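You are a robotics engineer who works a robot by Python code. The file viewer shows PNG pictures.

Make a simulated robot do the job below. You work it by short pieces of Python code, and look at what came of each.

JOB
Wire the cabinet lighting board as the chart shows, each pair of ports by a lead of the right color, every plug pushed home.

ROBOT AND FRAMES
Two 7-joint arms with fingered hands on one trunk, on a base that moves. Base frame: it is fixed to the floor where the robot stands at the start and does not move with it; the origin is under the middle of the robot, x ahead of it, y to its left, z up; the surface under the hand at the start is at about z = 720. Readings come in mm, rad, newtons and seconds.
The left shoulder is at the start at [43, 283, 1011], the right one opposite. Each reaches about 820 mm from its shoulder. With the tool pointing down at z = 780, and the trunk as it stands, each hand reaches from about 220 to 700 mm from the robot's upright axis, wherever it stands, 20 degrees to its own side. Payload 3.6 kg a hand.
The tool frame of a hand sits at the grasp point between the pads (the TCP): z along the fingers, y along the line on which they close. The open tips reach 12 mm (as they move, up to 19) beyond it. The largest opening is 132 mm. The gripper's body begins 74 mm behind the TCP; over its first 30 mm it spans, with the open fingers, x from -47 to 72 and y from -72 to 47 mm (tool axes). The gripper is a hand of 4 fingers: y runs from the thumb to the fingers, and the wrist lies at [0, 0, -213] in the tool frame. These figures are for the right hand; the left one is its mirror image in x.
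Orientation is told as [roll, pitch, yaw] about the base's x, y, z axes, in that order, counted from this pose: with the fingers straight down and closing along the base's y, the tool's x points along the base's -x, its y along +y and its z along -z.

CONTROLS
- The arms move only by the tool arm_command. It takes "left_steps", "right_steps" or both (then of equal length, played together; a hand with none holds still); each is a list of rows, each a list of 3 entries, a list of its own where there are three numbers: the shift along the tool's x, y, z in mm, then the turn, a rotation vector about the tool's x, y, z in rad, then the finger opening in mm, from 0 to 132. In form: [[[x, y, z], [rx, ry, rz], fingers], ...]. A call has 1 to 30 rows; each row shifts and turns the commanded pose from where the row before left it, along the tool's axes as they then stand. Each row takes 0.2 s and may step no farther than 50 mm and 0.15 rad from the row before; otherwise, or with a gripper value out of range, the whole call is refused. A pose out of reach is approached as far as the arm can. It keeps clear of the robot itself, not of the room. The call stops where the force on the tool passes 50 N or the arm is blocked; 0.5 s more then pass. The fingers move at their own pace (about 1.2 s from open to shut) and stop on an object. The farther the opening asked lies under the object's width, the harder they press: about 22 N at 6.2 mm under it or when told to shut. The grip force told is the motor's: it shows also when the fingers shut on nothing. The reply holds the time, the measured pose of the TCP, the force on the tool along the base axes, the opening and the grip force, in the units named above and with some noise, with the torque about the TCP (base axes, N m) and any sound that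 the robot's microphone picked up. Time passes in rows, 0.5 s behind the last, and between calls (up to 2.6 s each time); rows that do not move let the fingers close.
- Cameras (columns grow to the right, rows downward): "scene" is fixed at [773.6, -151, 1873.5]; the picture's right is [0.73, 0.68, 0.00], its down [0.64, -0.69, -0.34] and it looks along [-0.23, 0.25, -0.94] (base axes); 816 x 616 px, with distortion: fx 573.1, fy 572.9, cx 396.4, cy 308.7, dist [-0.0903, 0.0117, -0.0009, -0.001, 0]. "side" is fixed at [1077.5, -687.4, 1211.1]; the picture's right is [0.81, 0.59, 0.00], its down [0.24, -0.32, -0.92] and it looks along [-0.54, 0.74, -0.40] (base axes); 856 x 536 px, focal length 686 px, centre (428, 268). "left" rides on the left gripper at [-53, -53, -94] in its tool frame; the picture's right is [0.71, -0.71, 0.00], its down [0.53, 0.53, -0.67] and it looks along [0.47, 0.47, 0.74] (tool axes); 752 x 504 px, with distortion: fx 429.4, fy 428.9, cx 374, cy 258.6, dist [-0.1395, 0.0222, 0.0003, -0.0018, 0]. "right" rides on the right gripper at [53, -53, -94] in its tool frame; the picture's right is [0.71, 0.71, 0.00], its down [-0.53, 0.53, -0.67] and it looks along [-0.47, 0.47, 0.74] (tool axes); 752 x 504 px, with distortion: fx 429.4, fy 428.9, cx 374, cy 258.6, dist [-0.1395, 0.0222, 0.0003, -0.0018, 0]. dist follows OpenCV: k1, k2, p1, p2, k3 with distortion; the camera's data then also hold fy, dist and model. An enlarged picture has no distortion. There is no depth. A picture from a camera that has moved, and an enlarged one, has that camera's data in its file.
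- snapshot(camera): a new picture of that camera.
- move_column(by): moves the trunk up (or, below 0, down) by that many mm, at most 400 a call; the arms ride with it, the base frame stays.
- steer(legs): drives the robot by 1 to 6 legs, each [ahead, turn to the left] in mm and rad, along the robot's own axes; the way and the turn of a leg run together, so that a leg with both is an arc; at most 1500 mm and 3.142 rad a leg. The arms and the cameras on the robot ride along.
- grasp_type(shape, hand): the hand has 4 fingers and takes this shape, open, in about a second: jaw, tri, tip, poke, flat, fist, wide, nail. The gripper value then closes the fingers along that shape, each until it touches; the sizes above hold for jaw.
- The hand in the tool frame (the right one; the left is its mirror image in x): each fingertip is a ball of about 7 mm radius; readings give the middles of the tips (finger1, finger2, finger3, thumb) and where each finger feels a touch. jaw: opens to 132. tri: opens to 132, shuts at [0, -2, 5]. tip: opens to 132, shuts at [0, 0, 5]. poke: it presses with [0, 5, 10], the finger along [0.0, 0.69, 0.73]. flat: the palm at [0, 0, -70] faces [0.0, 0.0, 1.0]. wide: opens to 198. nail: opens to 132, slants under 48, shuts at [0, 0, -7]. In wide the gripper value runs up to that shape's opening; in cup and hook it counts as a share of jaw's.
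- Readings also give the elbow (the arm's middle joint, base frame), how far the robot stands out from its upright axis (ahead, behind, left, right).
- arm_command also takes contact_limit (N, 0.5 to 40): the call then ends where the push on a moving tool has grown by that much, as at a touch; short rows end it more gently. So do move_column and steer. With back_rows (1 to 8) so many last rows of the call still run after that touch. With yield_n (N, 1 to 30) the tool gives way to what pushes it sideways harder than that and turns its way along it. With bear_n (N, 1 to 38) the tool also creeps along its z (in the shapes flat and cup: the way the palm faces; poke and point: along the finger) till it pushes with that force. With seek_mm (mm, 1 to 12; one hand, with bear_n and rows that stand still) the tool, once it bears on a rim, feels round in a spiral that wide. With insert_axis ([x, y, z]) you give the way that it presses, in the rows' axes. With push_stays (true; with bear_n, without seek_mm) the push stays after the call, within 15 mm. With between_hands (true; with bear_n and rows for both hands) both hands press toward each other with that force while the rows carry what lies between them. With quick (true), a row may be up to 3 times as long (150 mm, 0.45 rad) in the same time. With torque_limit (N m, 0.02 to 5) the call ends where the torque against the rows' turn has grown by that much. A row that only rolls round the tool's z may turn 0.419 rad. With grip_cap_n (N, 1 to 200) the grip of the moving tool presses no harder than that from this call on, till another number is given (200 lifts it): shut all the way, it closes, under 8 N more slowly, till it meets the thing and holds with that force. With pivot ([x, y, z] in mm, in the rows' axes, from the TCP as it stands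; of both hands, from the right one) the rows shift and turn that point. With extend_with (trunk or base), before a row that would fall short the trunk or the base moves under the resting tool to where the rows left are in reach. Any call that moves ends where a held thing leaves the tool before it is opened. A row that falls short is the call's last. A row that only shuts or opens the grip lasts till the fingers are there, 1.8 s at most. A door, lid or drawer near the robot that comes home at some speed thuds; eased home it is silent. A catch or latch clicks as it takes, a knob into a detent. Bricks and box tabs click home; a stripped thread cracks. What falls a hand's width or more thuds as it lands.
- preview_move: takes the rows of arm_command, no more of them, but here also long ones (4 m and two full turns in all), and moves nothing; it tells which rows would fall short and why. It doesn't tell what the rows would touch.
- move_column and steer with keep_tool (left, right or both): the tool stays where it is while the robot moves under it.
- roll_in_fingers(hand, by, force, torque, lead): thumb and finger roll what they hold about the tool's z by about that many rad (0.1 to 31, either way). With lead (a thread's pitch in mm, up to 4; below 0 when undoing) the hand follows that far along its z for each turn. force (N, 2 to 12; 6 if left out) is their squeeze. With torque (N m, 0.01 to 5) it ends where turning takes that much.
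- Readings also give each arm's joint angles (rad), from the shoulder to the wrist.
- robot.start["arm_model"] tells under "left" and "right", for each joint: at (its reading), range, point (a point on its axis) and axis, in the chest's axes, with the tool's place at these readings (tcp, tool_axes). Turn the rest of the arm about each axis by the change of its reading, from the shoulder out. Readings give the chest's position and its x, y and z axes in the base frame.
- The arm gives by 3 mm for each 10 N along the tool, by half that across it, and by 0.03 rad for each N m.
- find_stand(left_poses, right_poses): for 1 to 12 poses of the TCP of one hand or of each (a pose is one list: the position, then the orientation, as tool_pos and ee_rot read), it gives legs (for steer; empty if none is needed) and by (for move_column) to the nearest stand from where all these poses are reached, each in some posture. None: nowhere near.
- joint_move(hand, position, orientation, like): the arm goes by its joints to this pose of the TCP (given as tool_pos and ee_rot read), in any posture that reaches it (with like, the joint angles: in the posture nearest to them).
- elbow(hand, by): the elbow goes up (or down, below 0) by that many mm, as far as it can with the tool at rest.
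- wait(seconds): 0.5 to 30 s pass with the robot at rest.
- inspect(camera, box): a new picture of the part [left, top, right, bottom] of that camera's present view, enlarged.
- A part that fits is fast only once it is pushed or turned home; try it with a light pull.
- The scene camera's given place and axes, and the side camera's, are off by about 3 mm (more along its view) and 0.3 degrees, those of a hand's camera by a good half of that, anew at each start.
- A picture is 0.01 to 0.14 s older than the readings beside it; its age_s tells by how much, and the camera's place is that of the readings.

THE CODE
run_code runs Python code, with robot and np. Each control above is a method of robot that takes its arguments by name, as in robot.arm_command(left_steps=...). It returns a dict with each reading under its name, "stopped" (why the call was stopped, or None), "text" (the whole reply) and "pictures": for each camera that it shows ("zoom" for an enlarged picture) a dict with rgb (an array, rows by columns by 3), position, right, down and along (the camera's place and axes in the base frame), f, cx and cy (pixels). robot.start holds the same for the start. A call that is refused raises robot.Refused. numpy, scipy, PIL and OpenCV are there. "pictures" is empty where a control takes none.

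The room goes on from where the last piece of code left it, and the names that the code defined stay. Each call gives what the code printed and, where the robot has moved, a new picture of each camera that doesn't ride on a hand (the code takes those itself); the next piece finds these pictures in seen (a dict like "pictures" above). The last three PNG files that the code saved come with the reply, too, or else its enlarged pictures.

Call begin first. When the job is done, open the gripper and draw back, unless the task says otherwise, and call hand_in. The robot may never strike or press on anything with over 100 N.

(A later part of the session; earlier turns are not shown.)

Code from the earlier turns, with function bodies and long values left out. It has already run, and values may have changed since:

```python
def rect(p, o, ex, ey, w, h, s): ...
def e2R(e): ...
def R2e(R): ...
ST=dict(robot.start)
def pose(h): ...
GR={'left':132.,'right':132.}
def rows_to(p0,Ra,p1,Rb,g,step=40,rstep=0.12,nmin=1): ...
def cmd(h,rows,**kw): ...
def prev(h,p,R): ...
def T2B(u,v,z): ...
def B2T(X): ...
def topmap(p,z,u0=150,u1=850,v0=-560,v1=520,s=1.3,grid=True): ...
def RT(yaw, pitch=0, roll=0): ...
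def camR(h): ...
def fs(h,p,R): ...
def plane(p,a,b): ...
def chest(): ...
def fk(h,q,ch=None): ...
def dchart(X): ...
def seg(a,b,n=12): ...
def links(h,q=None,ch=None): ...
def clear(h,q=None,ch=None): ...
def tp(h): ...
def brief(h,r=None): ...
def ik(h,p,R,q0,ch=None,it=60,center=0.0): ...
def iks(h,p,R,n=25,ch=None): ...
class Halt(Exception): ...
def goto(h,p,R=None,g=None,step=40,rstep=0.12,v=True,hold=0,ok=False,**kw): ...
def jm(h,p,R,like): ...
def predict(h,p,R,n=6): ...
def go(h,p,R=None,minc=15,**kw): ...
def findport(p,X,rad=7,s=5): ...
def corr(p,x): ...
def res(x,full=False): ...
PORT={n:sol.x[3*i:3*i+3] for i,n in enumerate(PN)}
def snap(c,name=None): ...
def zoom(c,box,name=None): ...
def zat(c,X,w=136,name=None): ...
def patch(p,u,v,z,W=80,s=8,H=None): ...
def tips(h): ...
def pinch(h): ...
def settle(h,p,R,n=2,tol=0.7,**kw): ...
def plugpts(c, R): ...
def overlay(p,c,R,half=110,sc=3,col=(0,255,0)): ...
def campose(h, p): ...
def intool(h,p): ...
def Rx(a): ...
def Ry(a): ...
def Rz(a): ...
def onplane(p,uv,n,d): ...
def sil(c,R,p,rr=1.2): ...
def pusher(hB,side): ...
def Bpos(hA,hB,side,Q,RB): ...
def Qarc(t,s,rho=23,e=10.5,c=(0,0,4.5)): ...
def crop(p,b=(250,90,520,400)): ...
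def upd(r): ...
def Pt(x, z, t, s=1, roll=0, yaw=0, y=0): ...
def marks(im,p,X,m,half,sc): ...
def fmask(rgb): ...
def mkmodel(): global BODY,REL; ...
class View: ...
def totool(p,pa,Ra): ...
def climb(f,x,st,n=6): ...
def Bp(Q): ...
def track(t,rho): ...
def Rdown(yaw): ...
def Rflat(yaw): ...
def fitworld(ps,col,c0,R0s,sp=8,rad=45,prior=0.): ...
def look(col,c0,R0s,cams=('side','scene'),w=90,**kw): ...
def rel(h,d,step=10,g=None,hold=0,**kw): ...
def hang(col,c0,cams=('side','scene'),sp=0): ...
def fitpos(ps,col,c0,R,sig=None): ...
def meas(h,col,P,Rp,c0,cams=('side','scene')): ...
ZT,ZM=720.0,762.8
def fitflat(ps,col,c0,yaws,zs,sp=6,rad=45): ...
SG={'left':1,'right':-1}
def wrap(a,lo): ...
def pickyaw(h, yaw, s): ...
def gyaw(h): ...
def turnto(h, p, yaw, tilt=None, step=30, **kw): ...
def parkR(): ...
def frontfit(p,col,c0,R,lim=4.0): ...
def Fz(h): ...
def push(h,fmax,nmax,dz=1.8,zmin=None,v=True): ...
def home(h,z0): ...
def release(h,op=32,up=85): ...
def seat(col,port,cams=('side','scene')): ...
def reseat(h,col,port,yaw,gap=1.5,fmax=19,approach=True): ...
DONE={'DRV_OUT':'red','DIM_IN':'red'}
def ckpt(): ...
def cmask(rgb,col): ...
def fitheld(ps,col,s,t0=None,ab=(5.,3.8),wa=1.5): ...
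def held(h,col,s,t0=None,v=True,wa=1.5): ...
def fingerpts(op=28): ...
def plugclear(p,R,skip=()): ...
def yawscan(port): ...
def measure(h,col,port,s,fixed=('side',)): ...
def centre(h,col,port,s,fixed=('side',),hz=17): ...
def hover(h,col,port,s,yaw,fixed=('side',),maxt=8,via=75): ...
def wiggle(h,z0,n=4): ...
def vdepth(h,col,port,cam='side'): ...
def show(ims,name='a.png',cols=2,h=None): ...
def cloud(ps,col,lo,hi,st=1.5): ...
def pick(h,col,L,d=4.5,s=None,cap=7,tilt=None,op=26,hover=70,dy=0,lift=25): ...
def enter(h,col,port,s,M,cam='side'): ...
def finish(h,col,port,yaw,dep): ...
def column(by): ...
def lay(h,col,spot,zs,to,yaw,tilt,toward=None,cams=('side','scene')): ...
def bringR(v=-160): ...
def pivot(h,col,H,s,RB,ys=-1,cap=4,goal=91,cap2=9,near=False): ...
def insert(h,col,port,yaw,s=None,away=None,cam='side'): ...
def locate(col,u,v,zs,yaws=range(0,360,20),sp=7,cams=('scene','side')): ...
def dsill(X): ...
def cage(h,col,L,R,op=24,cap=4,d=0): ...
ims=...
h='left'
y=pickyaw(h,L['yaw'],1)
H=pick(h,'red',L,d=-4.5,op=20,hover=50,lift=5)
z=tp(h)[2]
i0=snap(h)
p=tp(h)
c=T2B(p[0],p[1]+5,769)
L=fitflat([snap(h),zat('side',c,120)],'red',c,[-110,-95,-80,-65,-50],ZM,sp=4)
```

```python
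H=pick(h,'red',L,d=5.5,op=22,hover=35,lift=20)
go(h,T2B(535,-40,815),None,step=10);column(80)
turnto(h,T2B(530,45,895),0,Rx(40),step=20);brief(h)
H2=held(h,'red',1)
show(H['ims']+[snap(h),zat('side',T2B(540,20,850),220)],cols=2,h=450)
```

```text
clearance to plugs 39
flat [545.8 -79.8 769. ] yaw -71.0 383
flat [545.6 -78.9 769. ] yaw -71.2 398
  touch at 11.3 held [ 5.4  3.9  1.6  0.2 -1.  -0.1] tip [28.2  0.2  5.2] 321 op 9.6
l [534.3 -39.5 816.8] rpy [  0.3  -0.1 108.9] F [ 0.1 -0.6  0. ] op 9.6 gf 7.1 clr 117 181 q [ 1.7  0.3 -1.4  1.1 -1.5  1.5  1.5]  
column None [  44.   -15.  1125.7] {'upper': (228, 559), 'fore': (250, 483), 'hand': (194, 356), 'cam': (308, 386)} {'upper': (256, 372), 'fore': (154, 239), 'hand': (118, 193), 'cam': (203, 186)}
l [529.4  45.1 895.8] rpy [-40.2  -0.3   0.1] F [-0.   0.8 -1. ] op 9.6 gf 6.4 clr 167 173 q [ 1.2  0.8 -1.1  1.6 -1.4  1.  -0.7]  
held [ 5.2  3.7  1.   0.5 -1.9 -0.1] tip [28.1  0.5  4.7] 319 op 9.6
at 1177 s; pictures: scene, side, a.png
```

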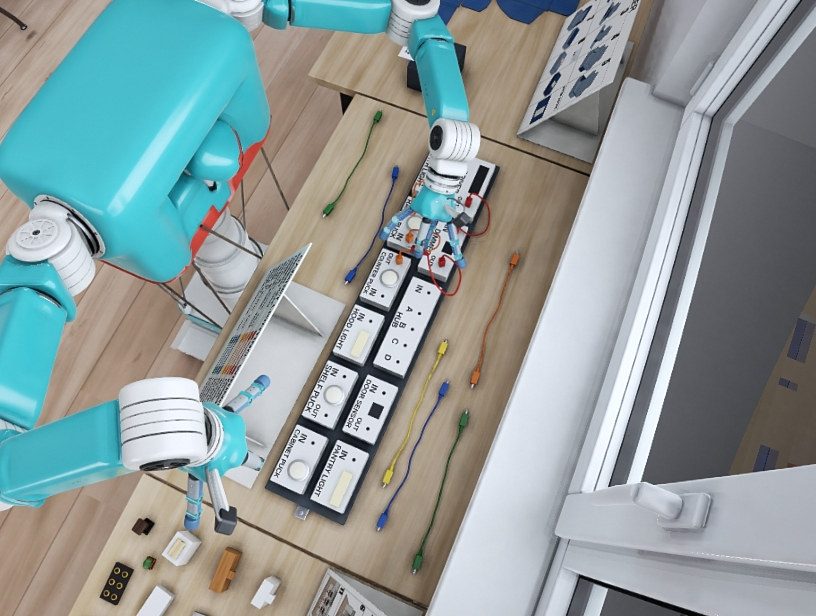

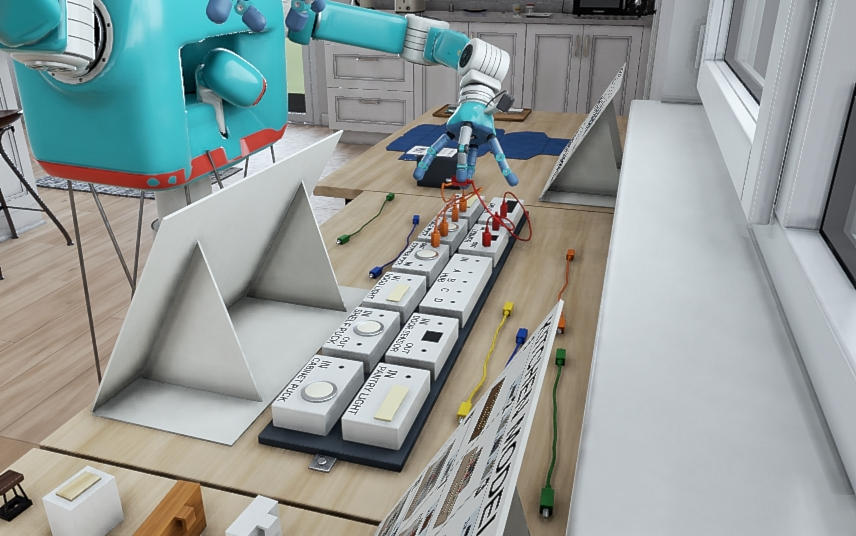

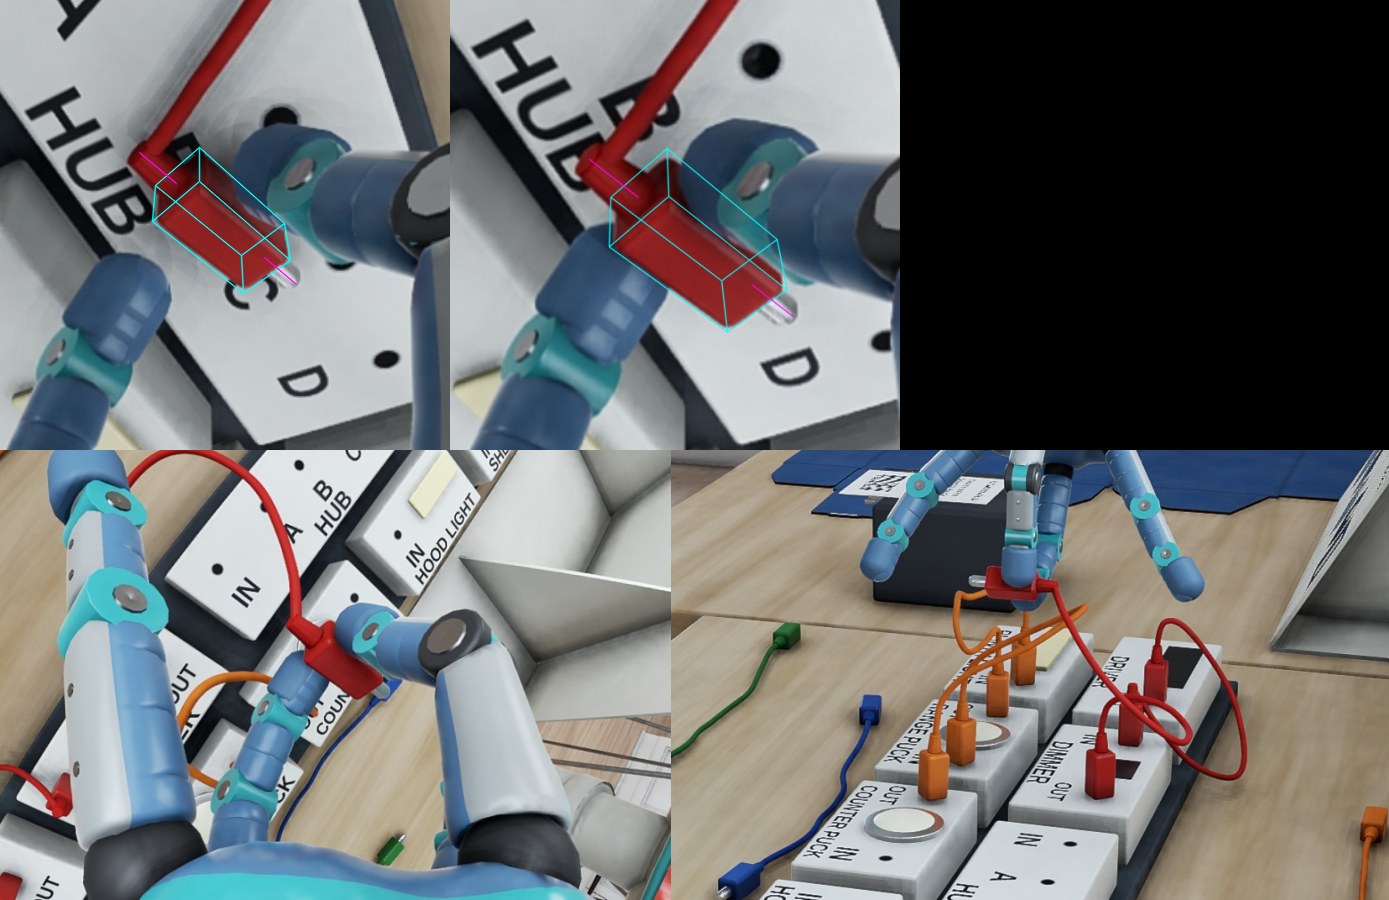

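```python
def insert(h,col,port,yaw,s=None,away=None,cam='side'):
    s=s or SG[h]
    M=hover(h,col,port,s,yaw,fixed=(cam,) if cam else ())
    dep,ims=enter(h,col,port,s,M,cam)
    finish(h,col,port,yaw,dep)
    for k in range(3):
        if away is not None: go(h,away,None,v=False)
        x,im2=seat(col,port)
        if x[0]<1.0 or k==2: break
        reseat(h,col,port,yaw+wrap(x[1]-yaw+45,0)%90-45,gap=x[0])
    return M['ims']+ims[-1:]+im2
bringR(-200); H=held('left','red',1); H=pivot('left','red',H,1,RT(90)); parkR(); yawscan('HUB_IN')
show(H['seq'],cols=5,h=330)
```

```text
held [ 5.1  3.6  0.5  0.4 -1.3 -0.5] tip [28.   0.2  4.4] 319 op 9.6
  pivot 3:2(1N) 20:6(1N) 37:24(1N) 54:55(1N) 71:67(0N) 85:82(3N) 91:87(3N)
held [ 5.   2.8 83.1  0.2 -1.9 -0.6] tip [ 0.6  0.2 28.6] 220 op 6.4
HUB_IN -90:-16 -80:-4 -70:7 -60:18 -50:16 -40:7 -30:-8 -20:-9 -10:6 0:11 10:13 20:17 30:23 40:30 50:30 60:18 70:7 80:-4
at 1202 s; pictures: scene, side, a.png
```

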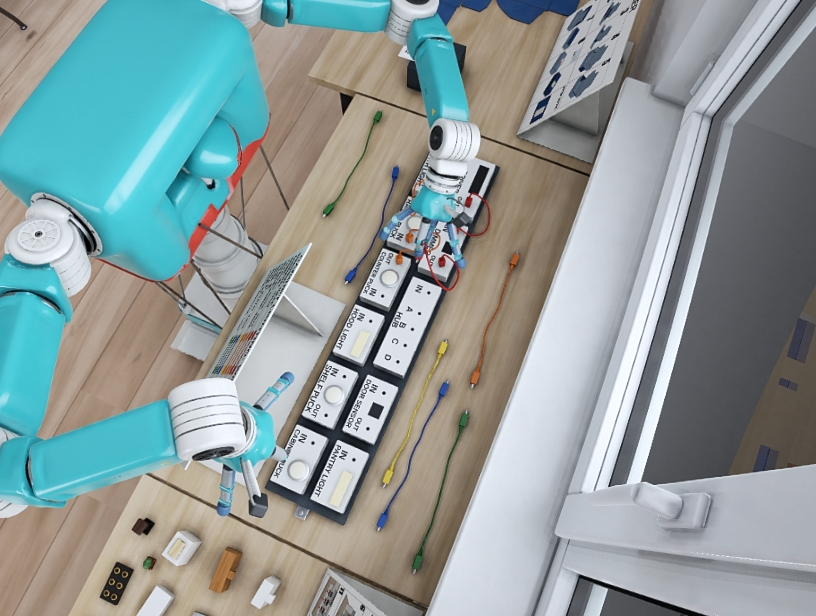

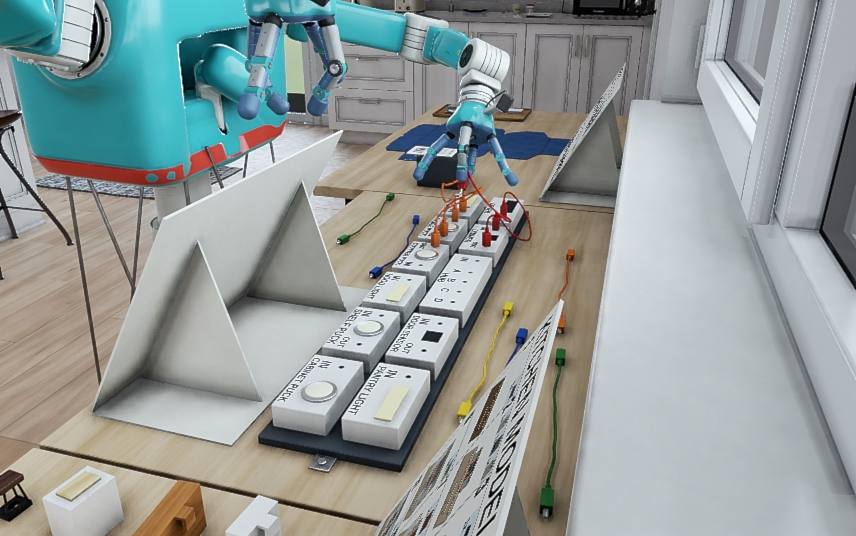

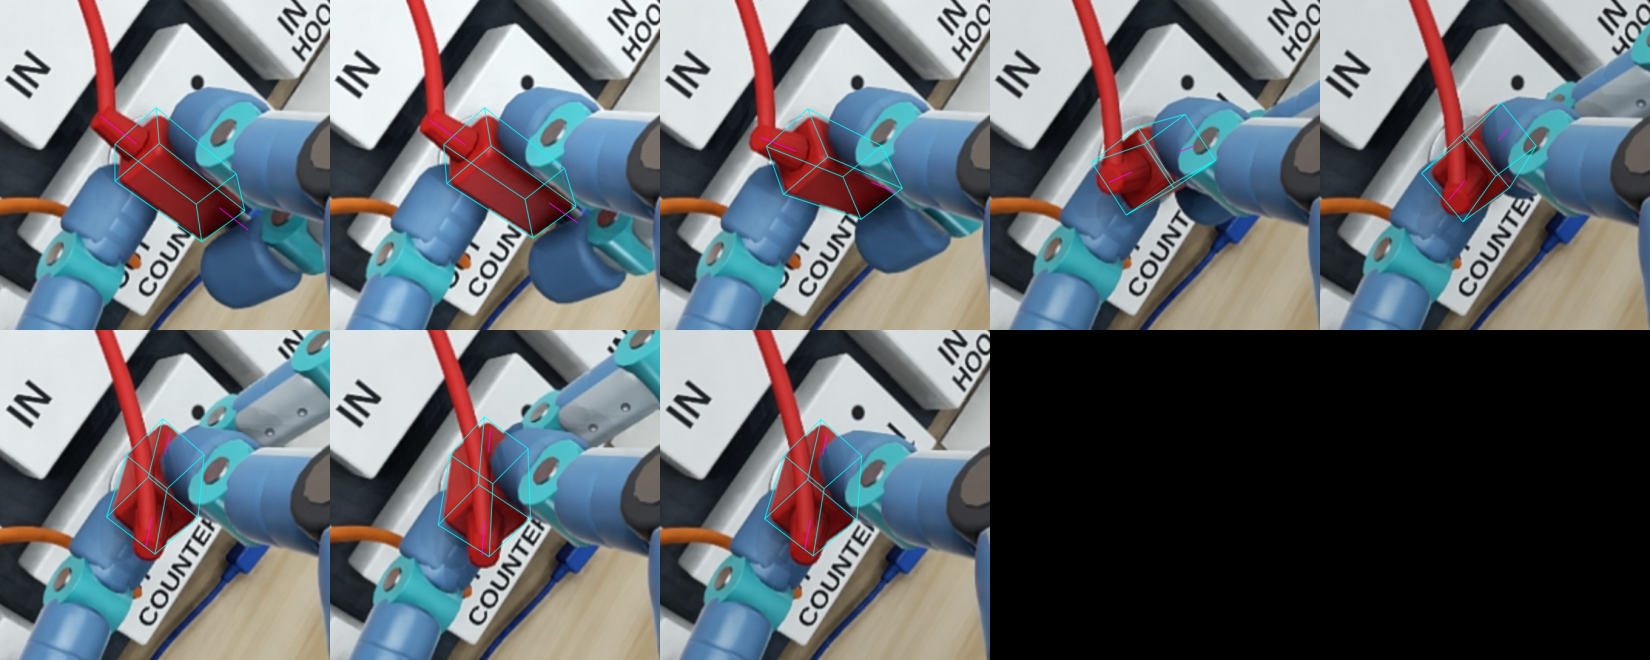

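```python
ims=insert('left','red','HUB_IN',45,away=T2B(450,280,960))
show(ims,cols=3,h=400)
```

```text
e [-1.1  1.  15. ] | pose [-1.   1.2 16.3] side [-0.1 -1.6] 0.61 0.00 | [ 4.7  2.7 81.9] ax [-0. -0.]
  e [ 0.4 -0.5 15.9] | pose [-0.4 -0.6 16.9] side [ 0.9 -1.2] 0.62 0.00 | [ 5.4  2.4 82. ] ax [-0. -0.]
  push 32.1/-0.1 28.9/-0.3 27.2/0.3 26.9/2.0 26.9/3.1 25.4/4.4 24.9/6.4 F [-2.7  1.3  6.4] T [0.05, 0.06, 0.0]
  seen depth 4.2 lateral -1.1 fit 0.56 0.01
  push 24.2/7.3 23.8/8.5 24.0/11.9 F [-2.8  1.  11.9] T [0.08, 0.08, 0.02]
  seen depth 4.7 lateral -1.3 fit 0.51 0.01
  regrip [-0.6 -0.4 27. ] [0.1 0.8 4.8] [-0.5  1.7  0.7]
  push 27.9/1.9 27.6/3.7 25.8/8.6 25.8/8.8 22.0/7.8 21.4/8.1 20.7/10.0 20.5/13.7 20.3/15.2 19.9/19.5 F [-1.   2.5 19.5] T [0.06, 0.1, -0.01]
HUB_IN red gap 0.2 yaw 42 score 693
at 1243 s; pictures: scene, side, a.png
```

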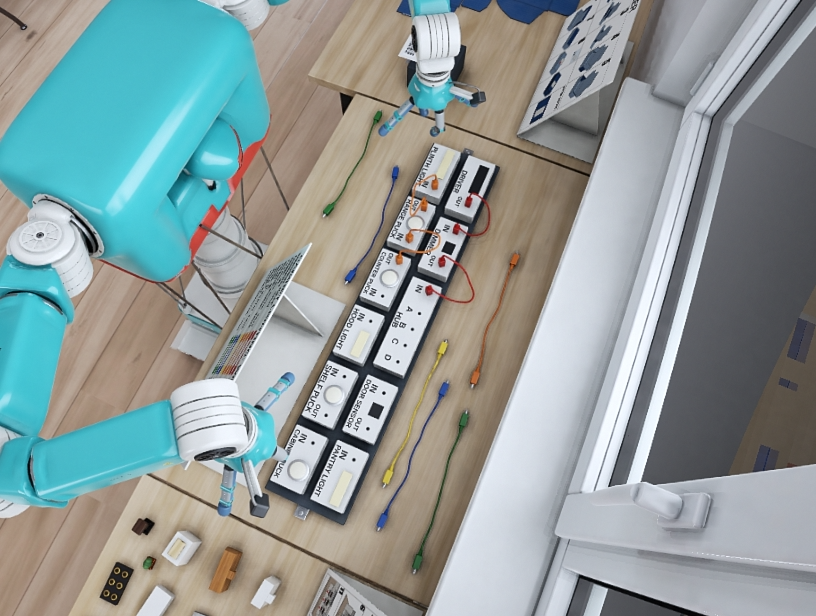

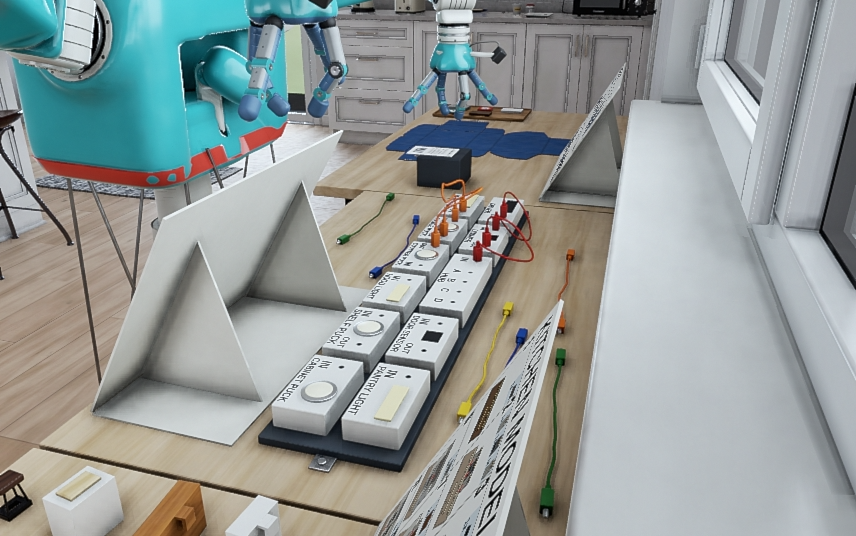

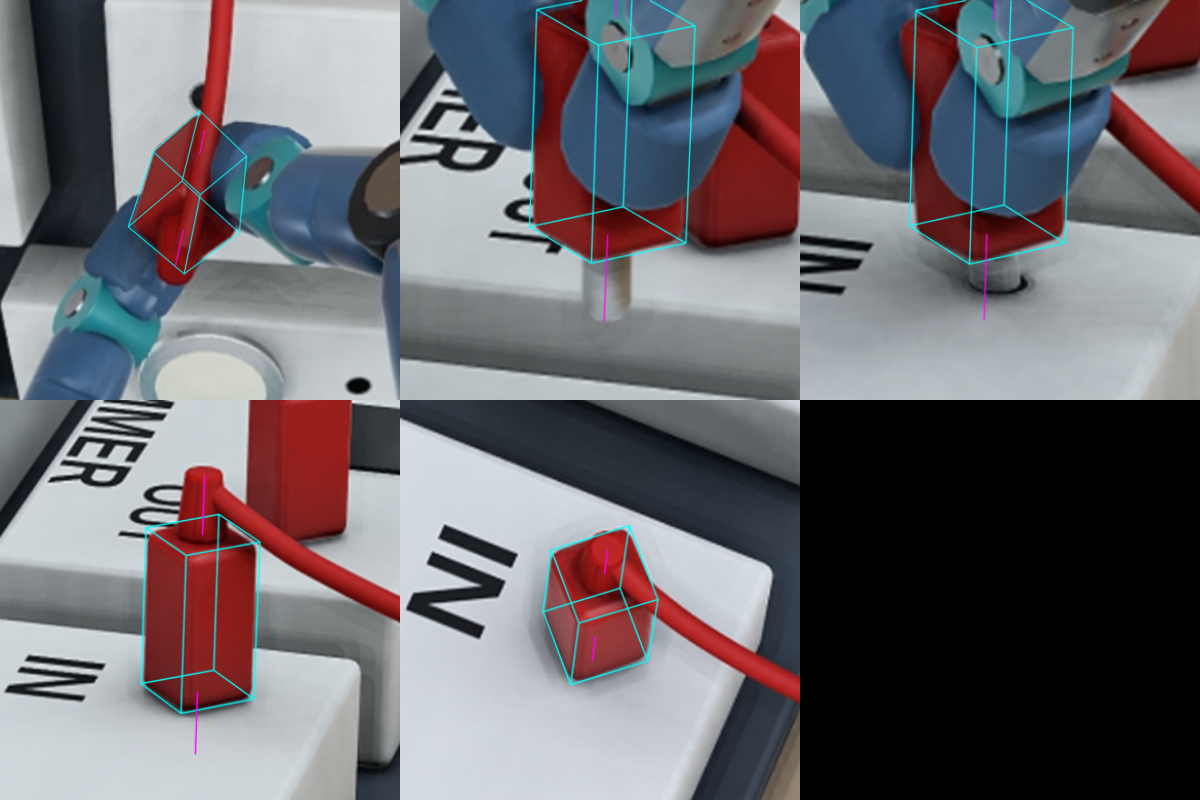

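```python
ims=[]
for n in('CNT_OUT','RNG_IN'): ims+=seat(DONE[n],n)[1]
for n in('CNT_OUT','RNG_IN','CNT_IN','HUB_A'): yawscan(n)
L=locate('orange',705,180,ZT,yaws=[70,80,90,100,110])
show(ims+L['ims']+[zat('side',T2B(520,120,820),160),zat('scene',T2B(520,120,820),160)],cols=4,h=400)
```

```text
CNT_OUT orange gap 1.4 yaw 46 score 617
RNG_IN orange gap 0.5 yaw 65 score 696
CNT_OUT -90:-5 -80:-1 -70:7 -60:16 -50:23 -40:7 -30:-8 -20:-9 -10:2 0:0 10:-1 20:-16 30:-1 40:13 50:25 60:16 70:6 80:-1
RNG_IN -90:-13 -80:-1 -70:7 -60:16 -50:16 -40:18 -30:3 -20:-11 -10:-7 0:0 10:2 20:7 30:-4 40:-4 50:10 60:16 70:6 80:-1
CNT_IN -90:-13 -80:-1 -70:11 -60:24 -50:36 -40:40 -30:35 -20:28 -10:24 0:23 10:12 20:-3 30:-12 40:3 50:19 60:24 70:11 80:-1
HUB_A -90:0 -80:2 -70:8 -60:16 -50:12 -40:14 -30:8 -20:2 -10:-2 0:-4 10:-2 20:2 30:8 40:15 50:21 60:16 70:8 80:2
flat [703.3 179.7 726.2] yaw 89.6 682
  clear [(-20, 80), (-10, 76), (0, 74), (10, 74), (20, 77)]
at 1243 s; pictures: a.png
```

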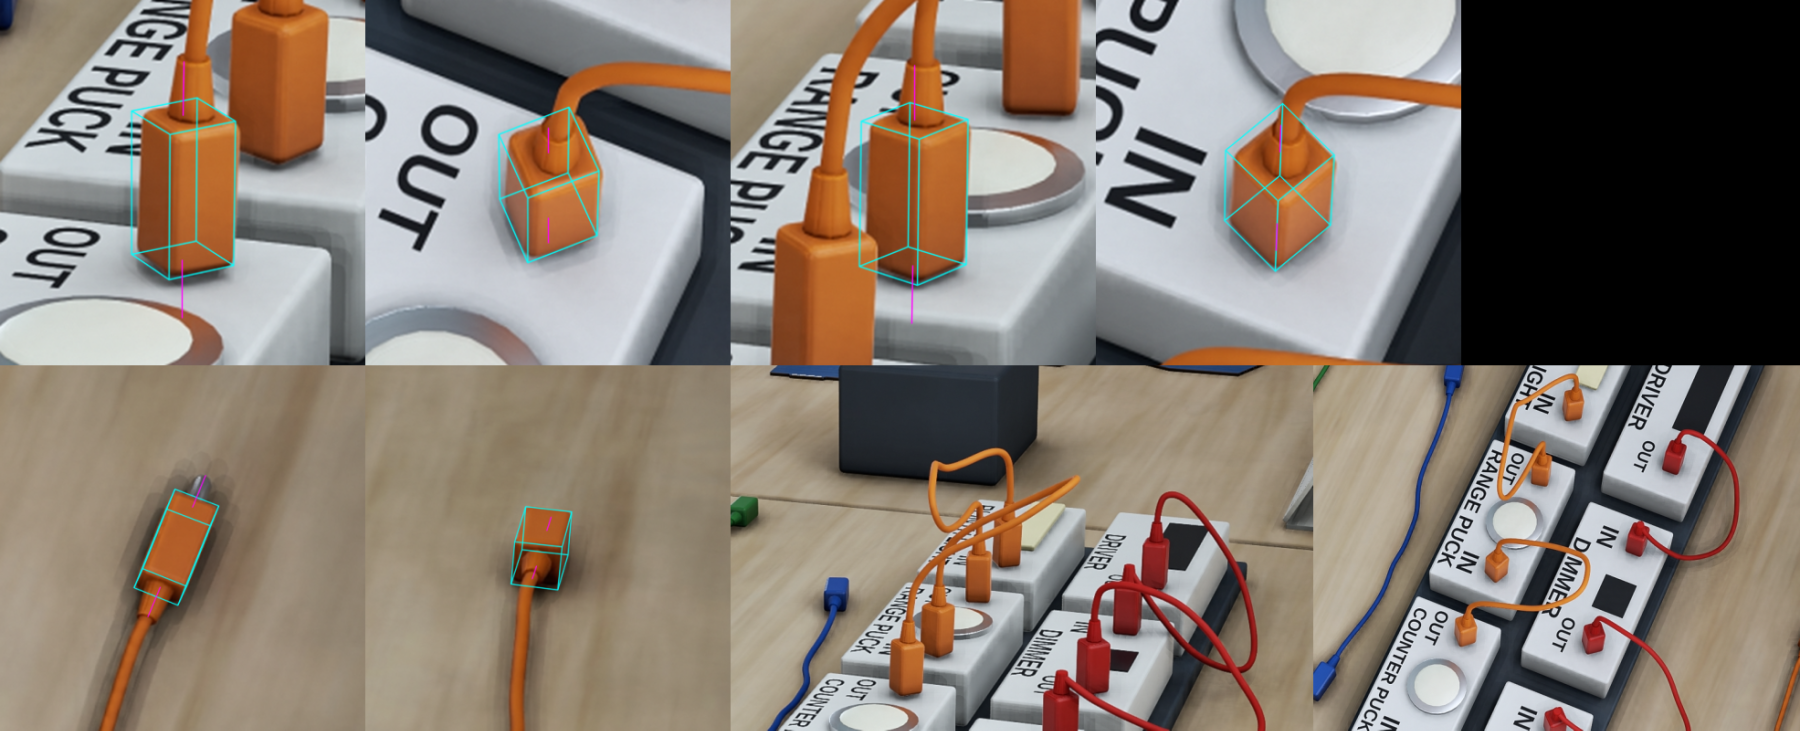

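```python
h='left';P=PORT['CNT_OUT'];GR[h]=26
turnto(h,P+[0,0,130],-48)
go(h,P+[0,0,34],RT(-48),step=10,hold=1,v=False,minc=3)
rel(h,P+[0,0,24]-pose(h)[0],step=4,hold=2)
cmd(h,[[[0,0,0],[0,0,0],0]]*3,grip_cap_n=200); print('regrip',tp(h)-B2T(P),pinch(h),B2T(ST[h+'_contact_force']))
push(h,19,12,dz=1.9)
release(h,op=26,up=3)
show([snap(h),zat('side',P+[0,0,45],120),zat('scene',P+[0,0,45],120)],cols=3,h=450)
```

```text
regrip [ 0.1  1.8 22.4] [0.  1.7 4.8] [-0.5 -1.2  0.3]
  push 22.6/1.4 22.3/4.7 22.0/8.0 21.7/7.4 21.2/12.0 20.9/13.5 20.7/16.8 19.5/19.9 F [-3.   2.5 19.9] T [-0.04, 0.01, -0.01]
at 1266 s; pictures: scene, side, a.png
```

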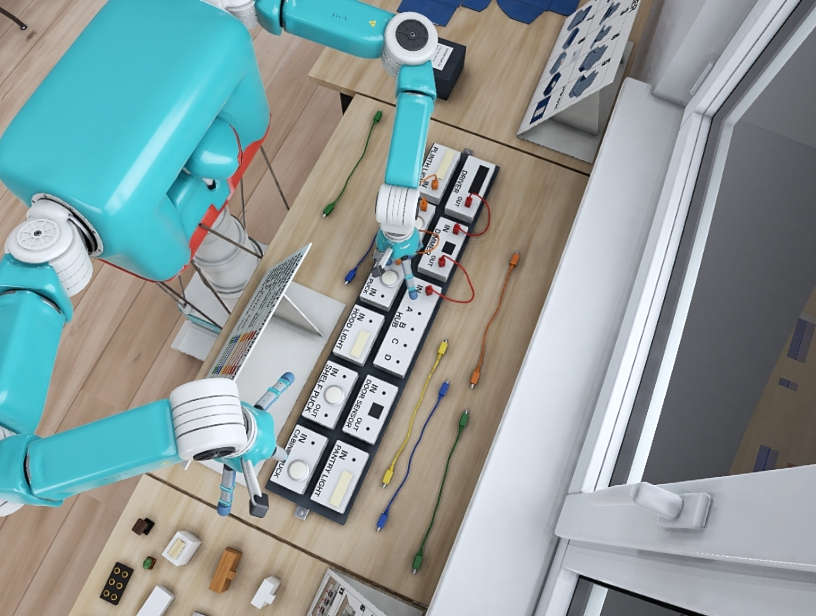

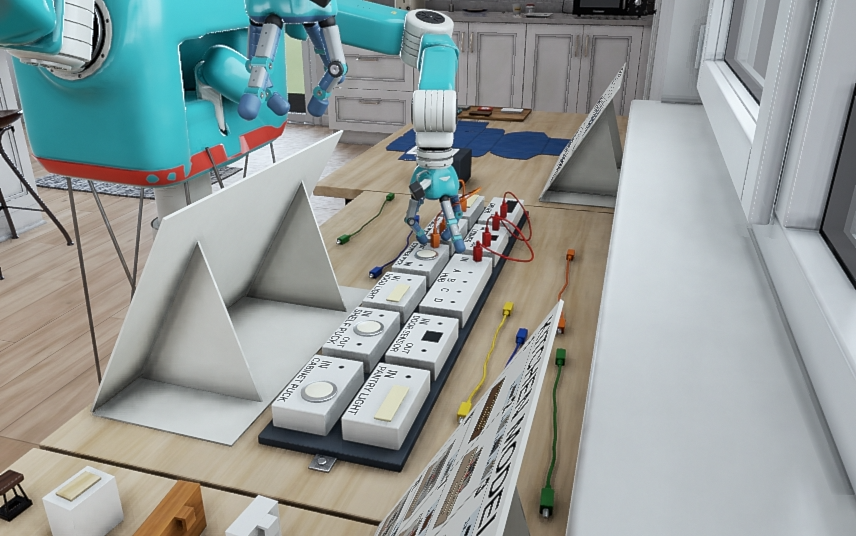

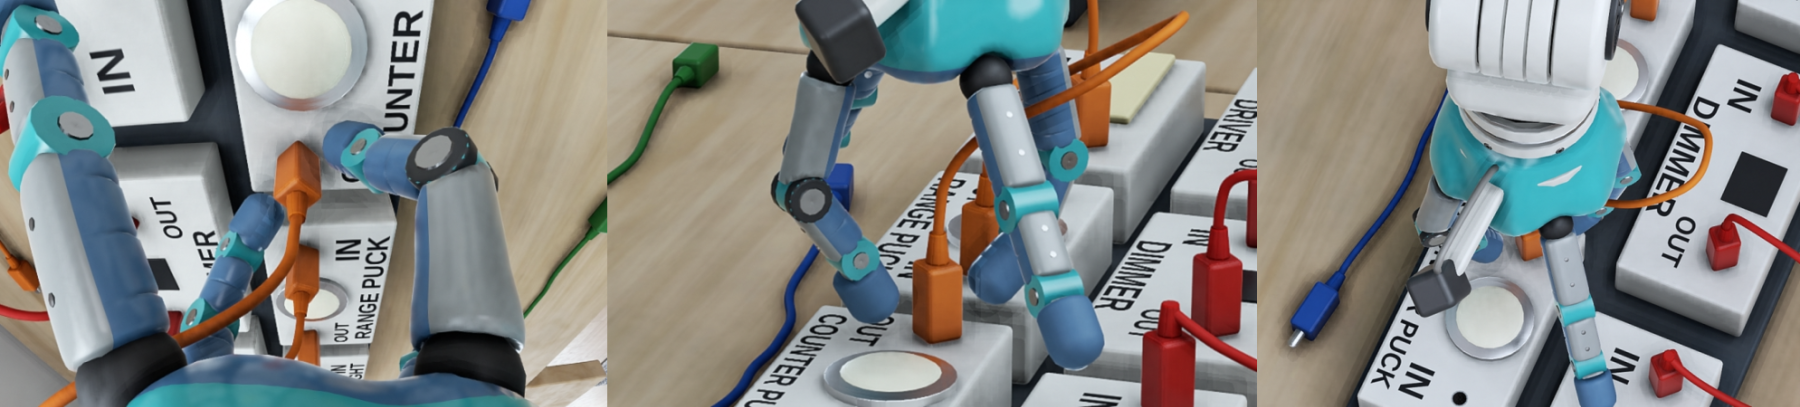

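```python
rel(h,[0,0,120],step=5,contact_limit=3);print(ST['stopped']);go(h,T2B(480,300,950),None,v=False)
ims=[]
for n in('CNT_OUT','RNG_IN'): ims+=seat(DONE[n],n)[1]
go('right',T2B(460,-420,1190),None,v=False)
go(h,T2B(520,330,1040),None,v=False);column(-145)
R=RT(-90)@Rx(-10)
turnto(h,T2B(670,260,880),-90,Rx(-10));go(h,T2B(700,185,800),R,step=15)
im1=cage(h,'orange',L,R)
rel(h,T2B(-8,50,0),step=5,contact_limit=6);rel(h,T2B(-38,70,0),step=5,contact_limit=6);brief(h)
cmd(h,[[[0,0,0],[0,0,0],26]]*3);rel(h,[0,0,45],step=10)
p=tp(h);L=fitflat([snap(h),zat('side',T2B(p[0],p[1],726),120)],'orange',T2B(p[0],p[1],726),[70,80,90,100,110,120],ZT,sp=4)
show(ims+[im1]+L['ims'],cols=4,h=400)
```

```text
None
CNT_OUT orange gap -0.0 yaw 42 score 675
RNG_IN orange gap 0.6 yaw 65 score 695
column None [ 61.2 -13.3 986.9] {'upper': (132, 510), 'fore': (141, 393), 'hand': (92, 294), 'cam': (209, 301)} {'upper': (343, 427), 'fore': (390, 254), 'hand': (371, 209), 'cam': (316, 243)}
l [697.9 185.4 799.1] rpy [ 10.   -0.1 -89.8] F [0.  0.1 0.2] op 26.3 gf 0.0 clr 299 46 q [ 1.6  0.6 -1.1  0.9 -1.8  1.5 -2.5]  
flat [704.3 179.5 726.2] yaw 88.3 397
touch [703.  179.2 736.5] stopped in row 7 (left hand): the force on the tool changed by as much as was asked; the commanded pose now lies on the row's line, as far along as the tool got
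l [700.9 179.8 735.9] rpy [ 10.   -0.1 -89.8] F [0.1 0.5 0.2] op 7.6 gf 3.6 clr 302 53 q [ 1.5  0.6 -1.2  0.9 -1.8  1.4 -2.5]  
l [658.1 298.3 737.7] rpy [ 10.1  -0.1 -89.9] F [-0.5  0.6  0.6] op 7.3 gf 3.9 clr 339 96 q [ 1.3  0.9 -1.1  1.2 -1.8  1.4 -2.5]  
flat [662.  298.1 726.2] yaw 93.8 678
at 1297 s; pictures: scene, side, a.png
```

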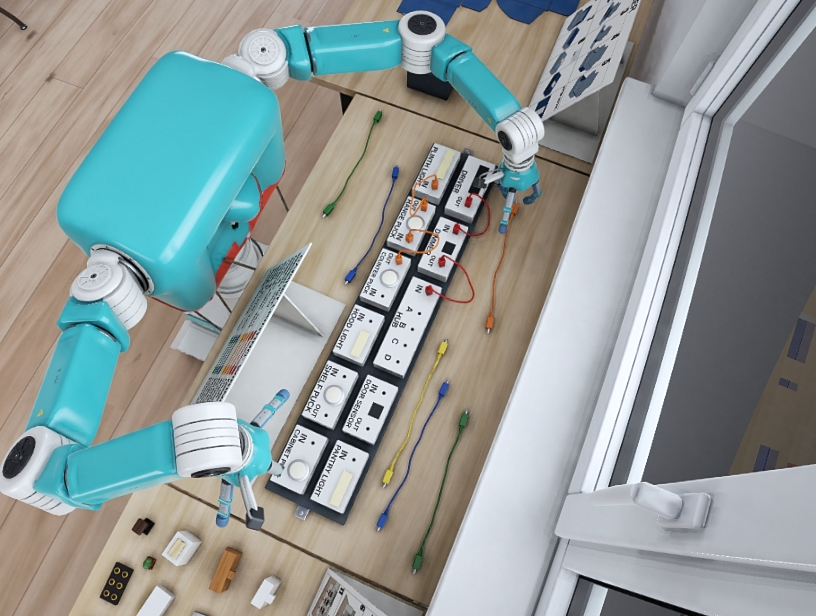

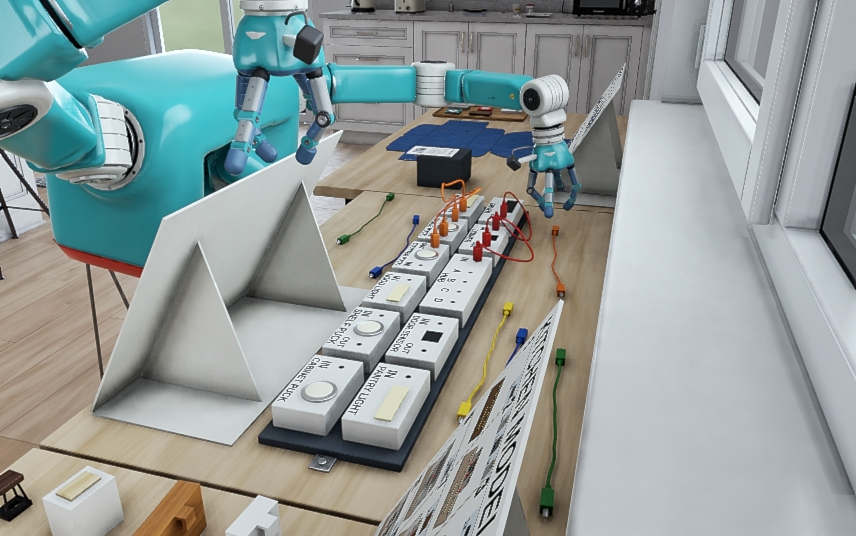

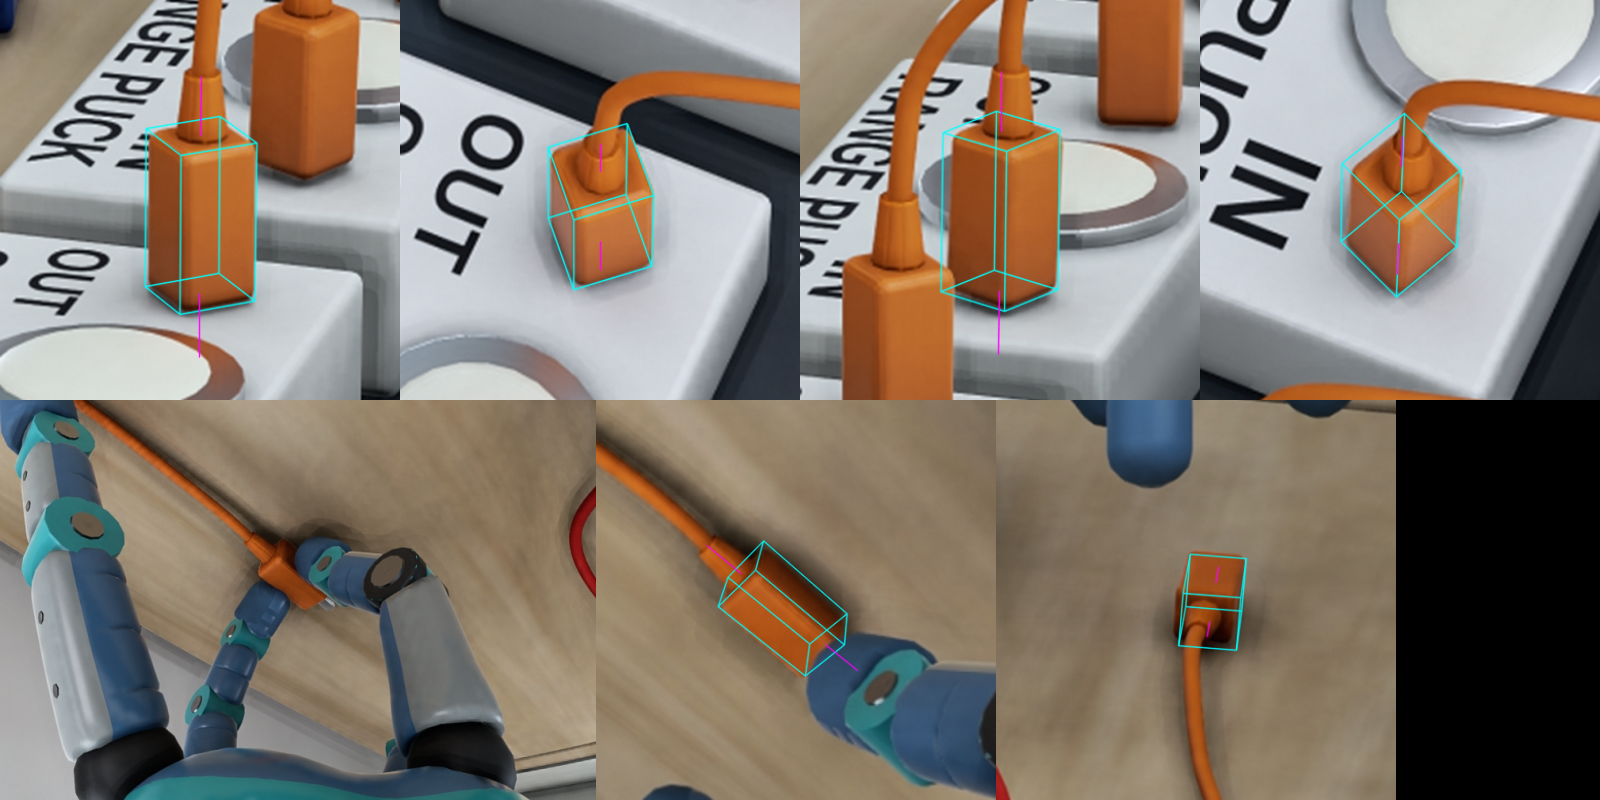

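```python
H=pick('left','orange',L,d=5.5,hover=50)
go('left',T2B(660,280,850),None,step=14)
go('left',T2B(642,150,880),RT(-90),step=14)
column(145);brief('left')
go('left',T2B(615,110,1085),None,step=10)
upd(robot.wait(seconds=2))
H2=held('left','orange',1,0)
R=RT(-65)@Ry(-22);print(B2T(R[:,2]*100),B2T(R[:,0]*100))
print(predict('left',T2B(520,-190,1060),R))
R=RT(-65)@Ry(22);print(B2T(R[:,2]*100),B2T(R[:,0]*100))
print(predict('left',T2B(520,-190,1060),R))
show(H['ims']+H2['ims'],cols=3,h=400)
```

```text
clearance to plugs 49
flat [662.7 299.5 726.2] yaw 90.0 389
flat [662.7 299.9 726.2] yaw 90.8 433
  touch at 13.3 held [ 5.2  3.9  0.1 -0.2 -2.4 -0.8] tip [28.2 -0.5  4.4] 330 op 9.2
l [662.6 280.  849.5] rpy [  0.2  -0.2 -89.8] F [-1.  -0.6 -0.3] op 9.2 gf 6.9 clr 334 68 q [ 1.6  0.8 -1.1  0.9 -1.6  1.7 -2.7]  
l [640.2 150.4 878.2] rpy [ -0.1   0.4 -89.9] F [ 0.5 -0.5 -0.1] op 9.2 gf 7.3 clr 232 89 q [ 1.7  0.6 -1.1  1.  -1.6  1.8 -2.4]  
column None [  43.3  -15.2 1129.4] {'upper': (244, 573), 'fore': (270, 500), 'hand': (214, 369), 'cam': (327, 403)} {'upper': (341, 396), 'fore': (342, 264), 'hand': (302, 125), 'cam': (271, 240)}
l [ 641.   149.9 1023.2] rpy [ -0.1   0.4 -89.9] F [-0.2 -0.5 -0.2] op 9.2 gf 6.9 clr 271 125 q [ 1.7  0.5 -1.2  0.8 -1.5  1.7 -2.5]  
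l [ 615.6  109.9 1086.2] rpy [  0.    0.4 -89.9] F [ 0.1 -0.3 -1.6] op 10.5 gf 8.0 clr 274 188 q [ 1.8  0.5 -1.2  0.8 -1.5  1.8 -2.4]  
held [ 5.4  4.  -3.1  0.1 -3.  -0.8] tip [28.6 -0.2  3. ] 281 op 10.5
[ 15.8 -34.  -92.7] [-39.2  84.  -37.5]
([134, 193], np.float64(0.0001518920082628222), array([ 1.9,  0.1, -1.1,  0.9, -1.5,  1.4, -1.5]))
[-15.8  34.  -92.7] [-39.2  84.   37.5]
([95, 192], np.float64(0.3182714843577118), array([ 2. , -0.2, -1.3,  0.5, -1.4,  2. , -1.6]))
at 1317 s; pictures: scene, side, a.png
```

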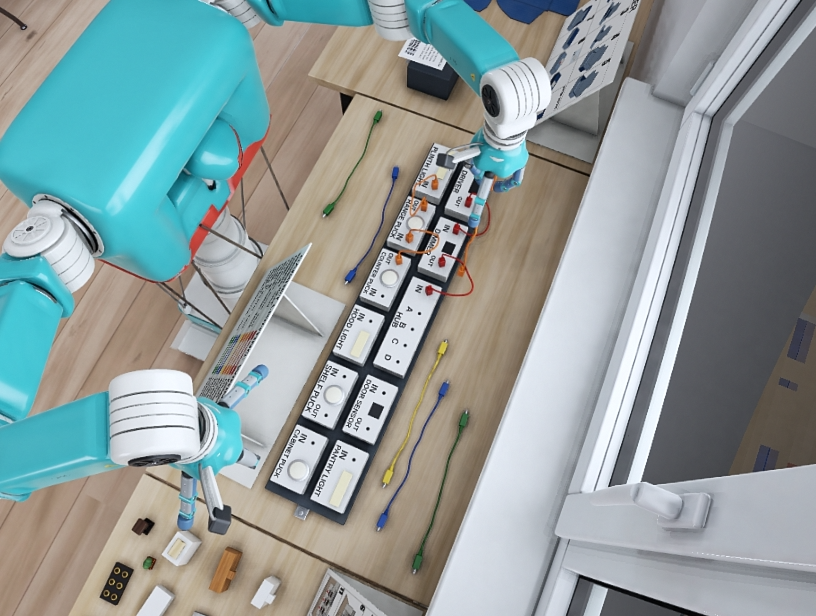

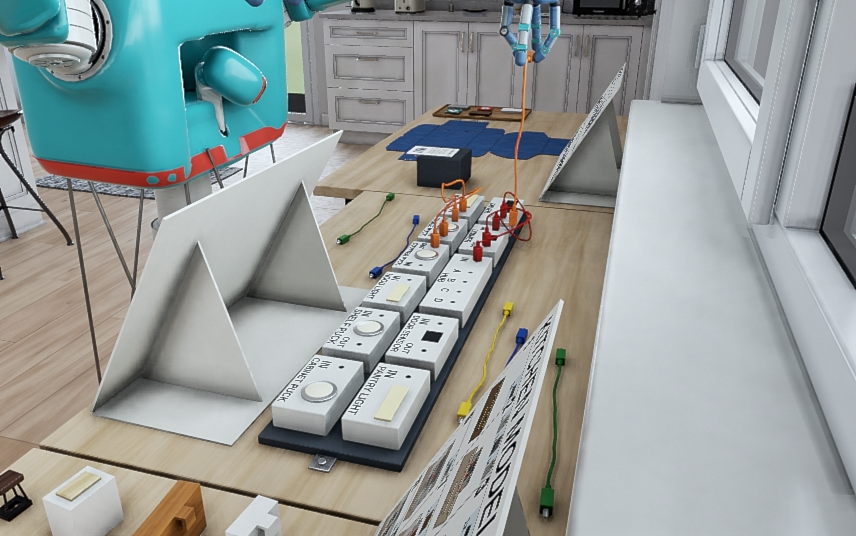

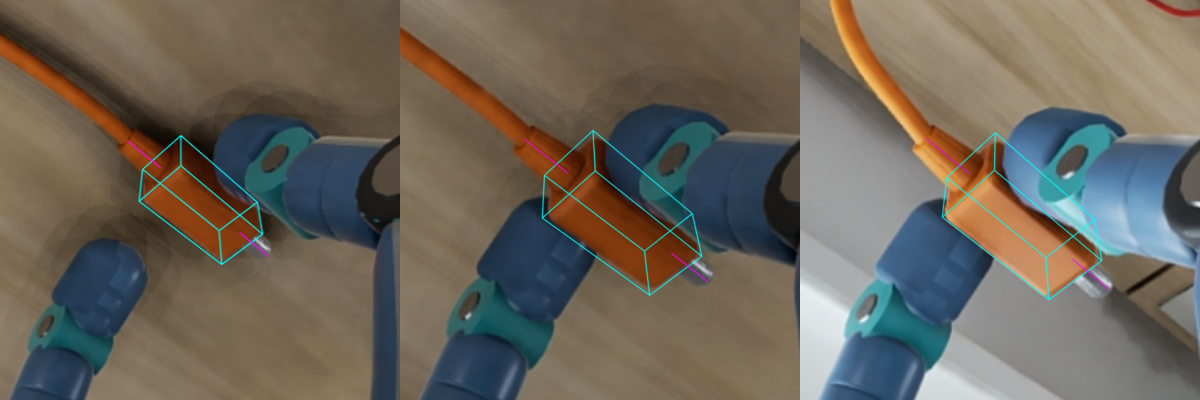

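```python
show([zat('side',T2B(605,70,820),130),zat('scene',T2B(605,70,820),130),snap('left')],cols=2,h=560);brief('left')
```

```text
l [ 615.6  110.  1086. ] rpy [  0.    0.4 -89.9] F [-0.4 -0.5 -0.6] op 10.5 gf 7.4 clr 274 188 q [ 1.8  0.5 -1.2  0.8 -1.5  1.8 -2.4]
at 1317 s; pictures: a.png
```

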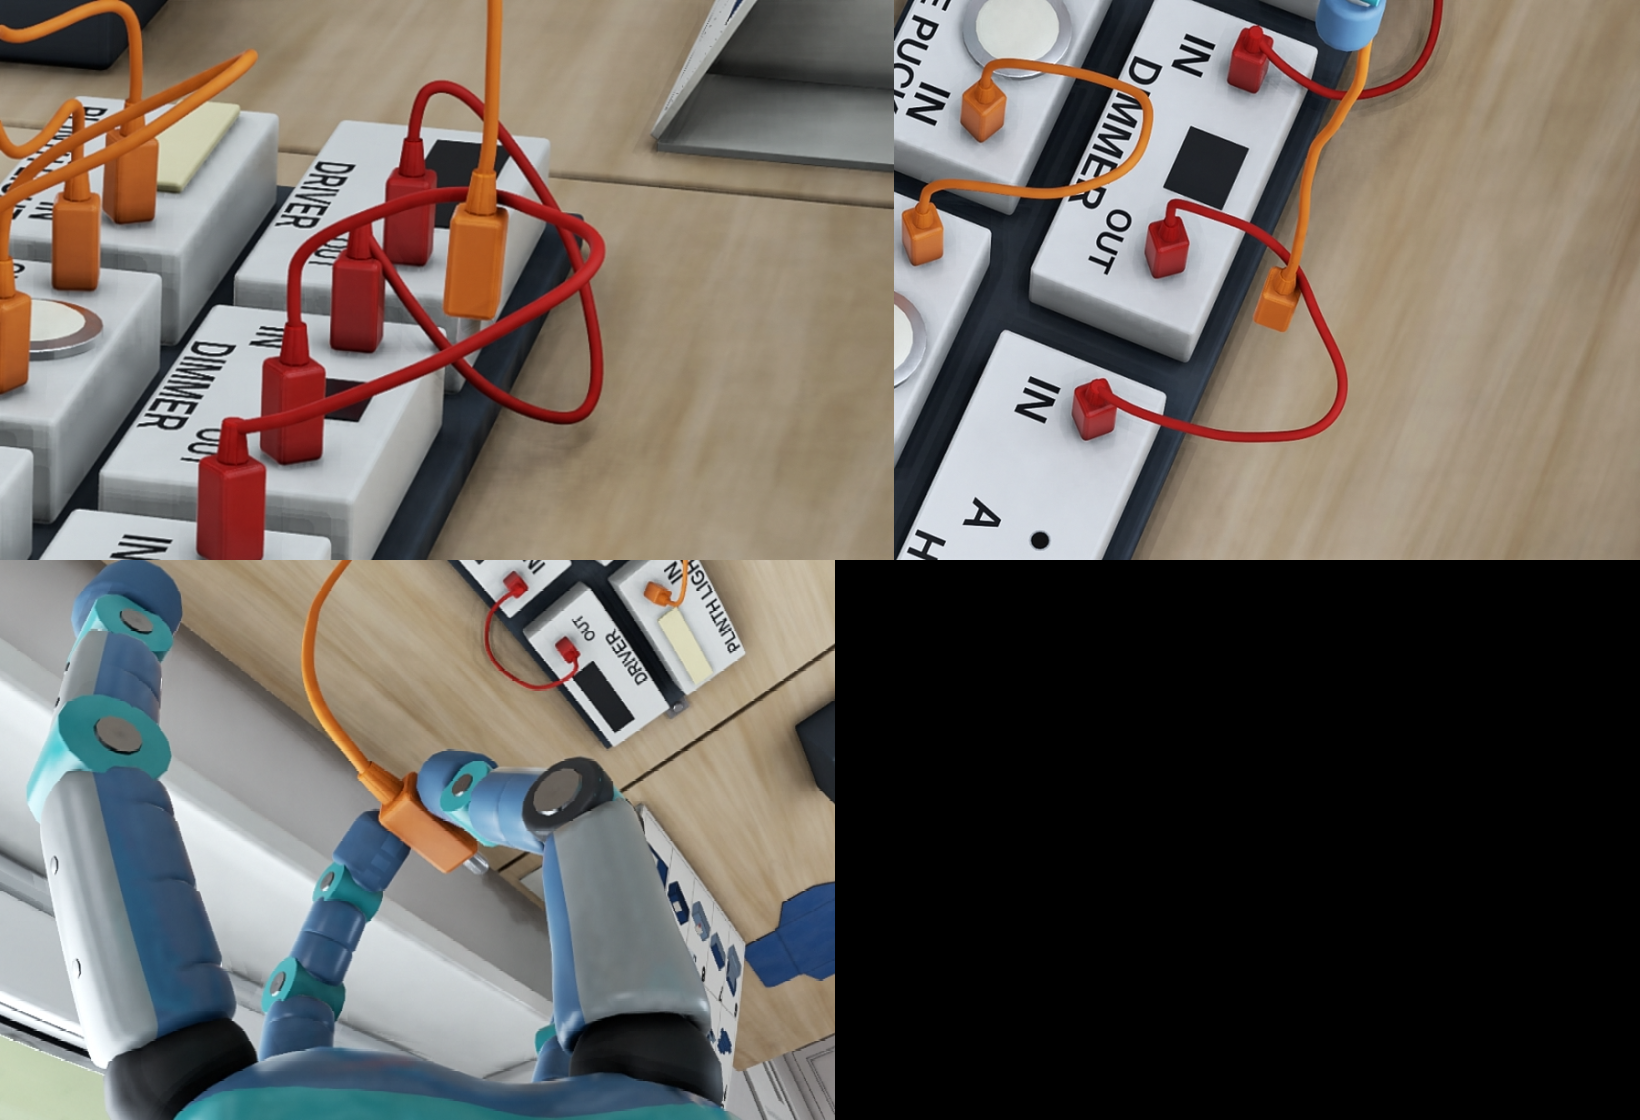

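```python
rel('left',T2B(-8,-20,0),step=3);upd(robot.wait(seconds=2))
show([zat('side',T2B(605,70,820),130),zat('scene',T2B(605,70,820),130)],cols=2,h=560);brief('left')
```

```text
l [ 606.9   90.6 1085.9] rpy [  0.    0.4 -89.9] F [-0.1  0.5 -0.8] op 10.5 gf 7.1 clr 262 194 q [ 1.8  0.5 -1.2  0.9 -1.5  1.8 -2.4]
at 1321 s; pictures: scene, side, a.png
```

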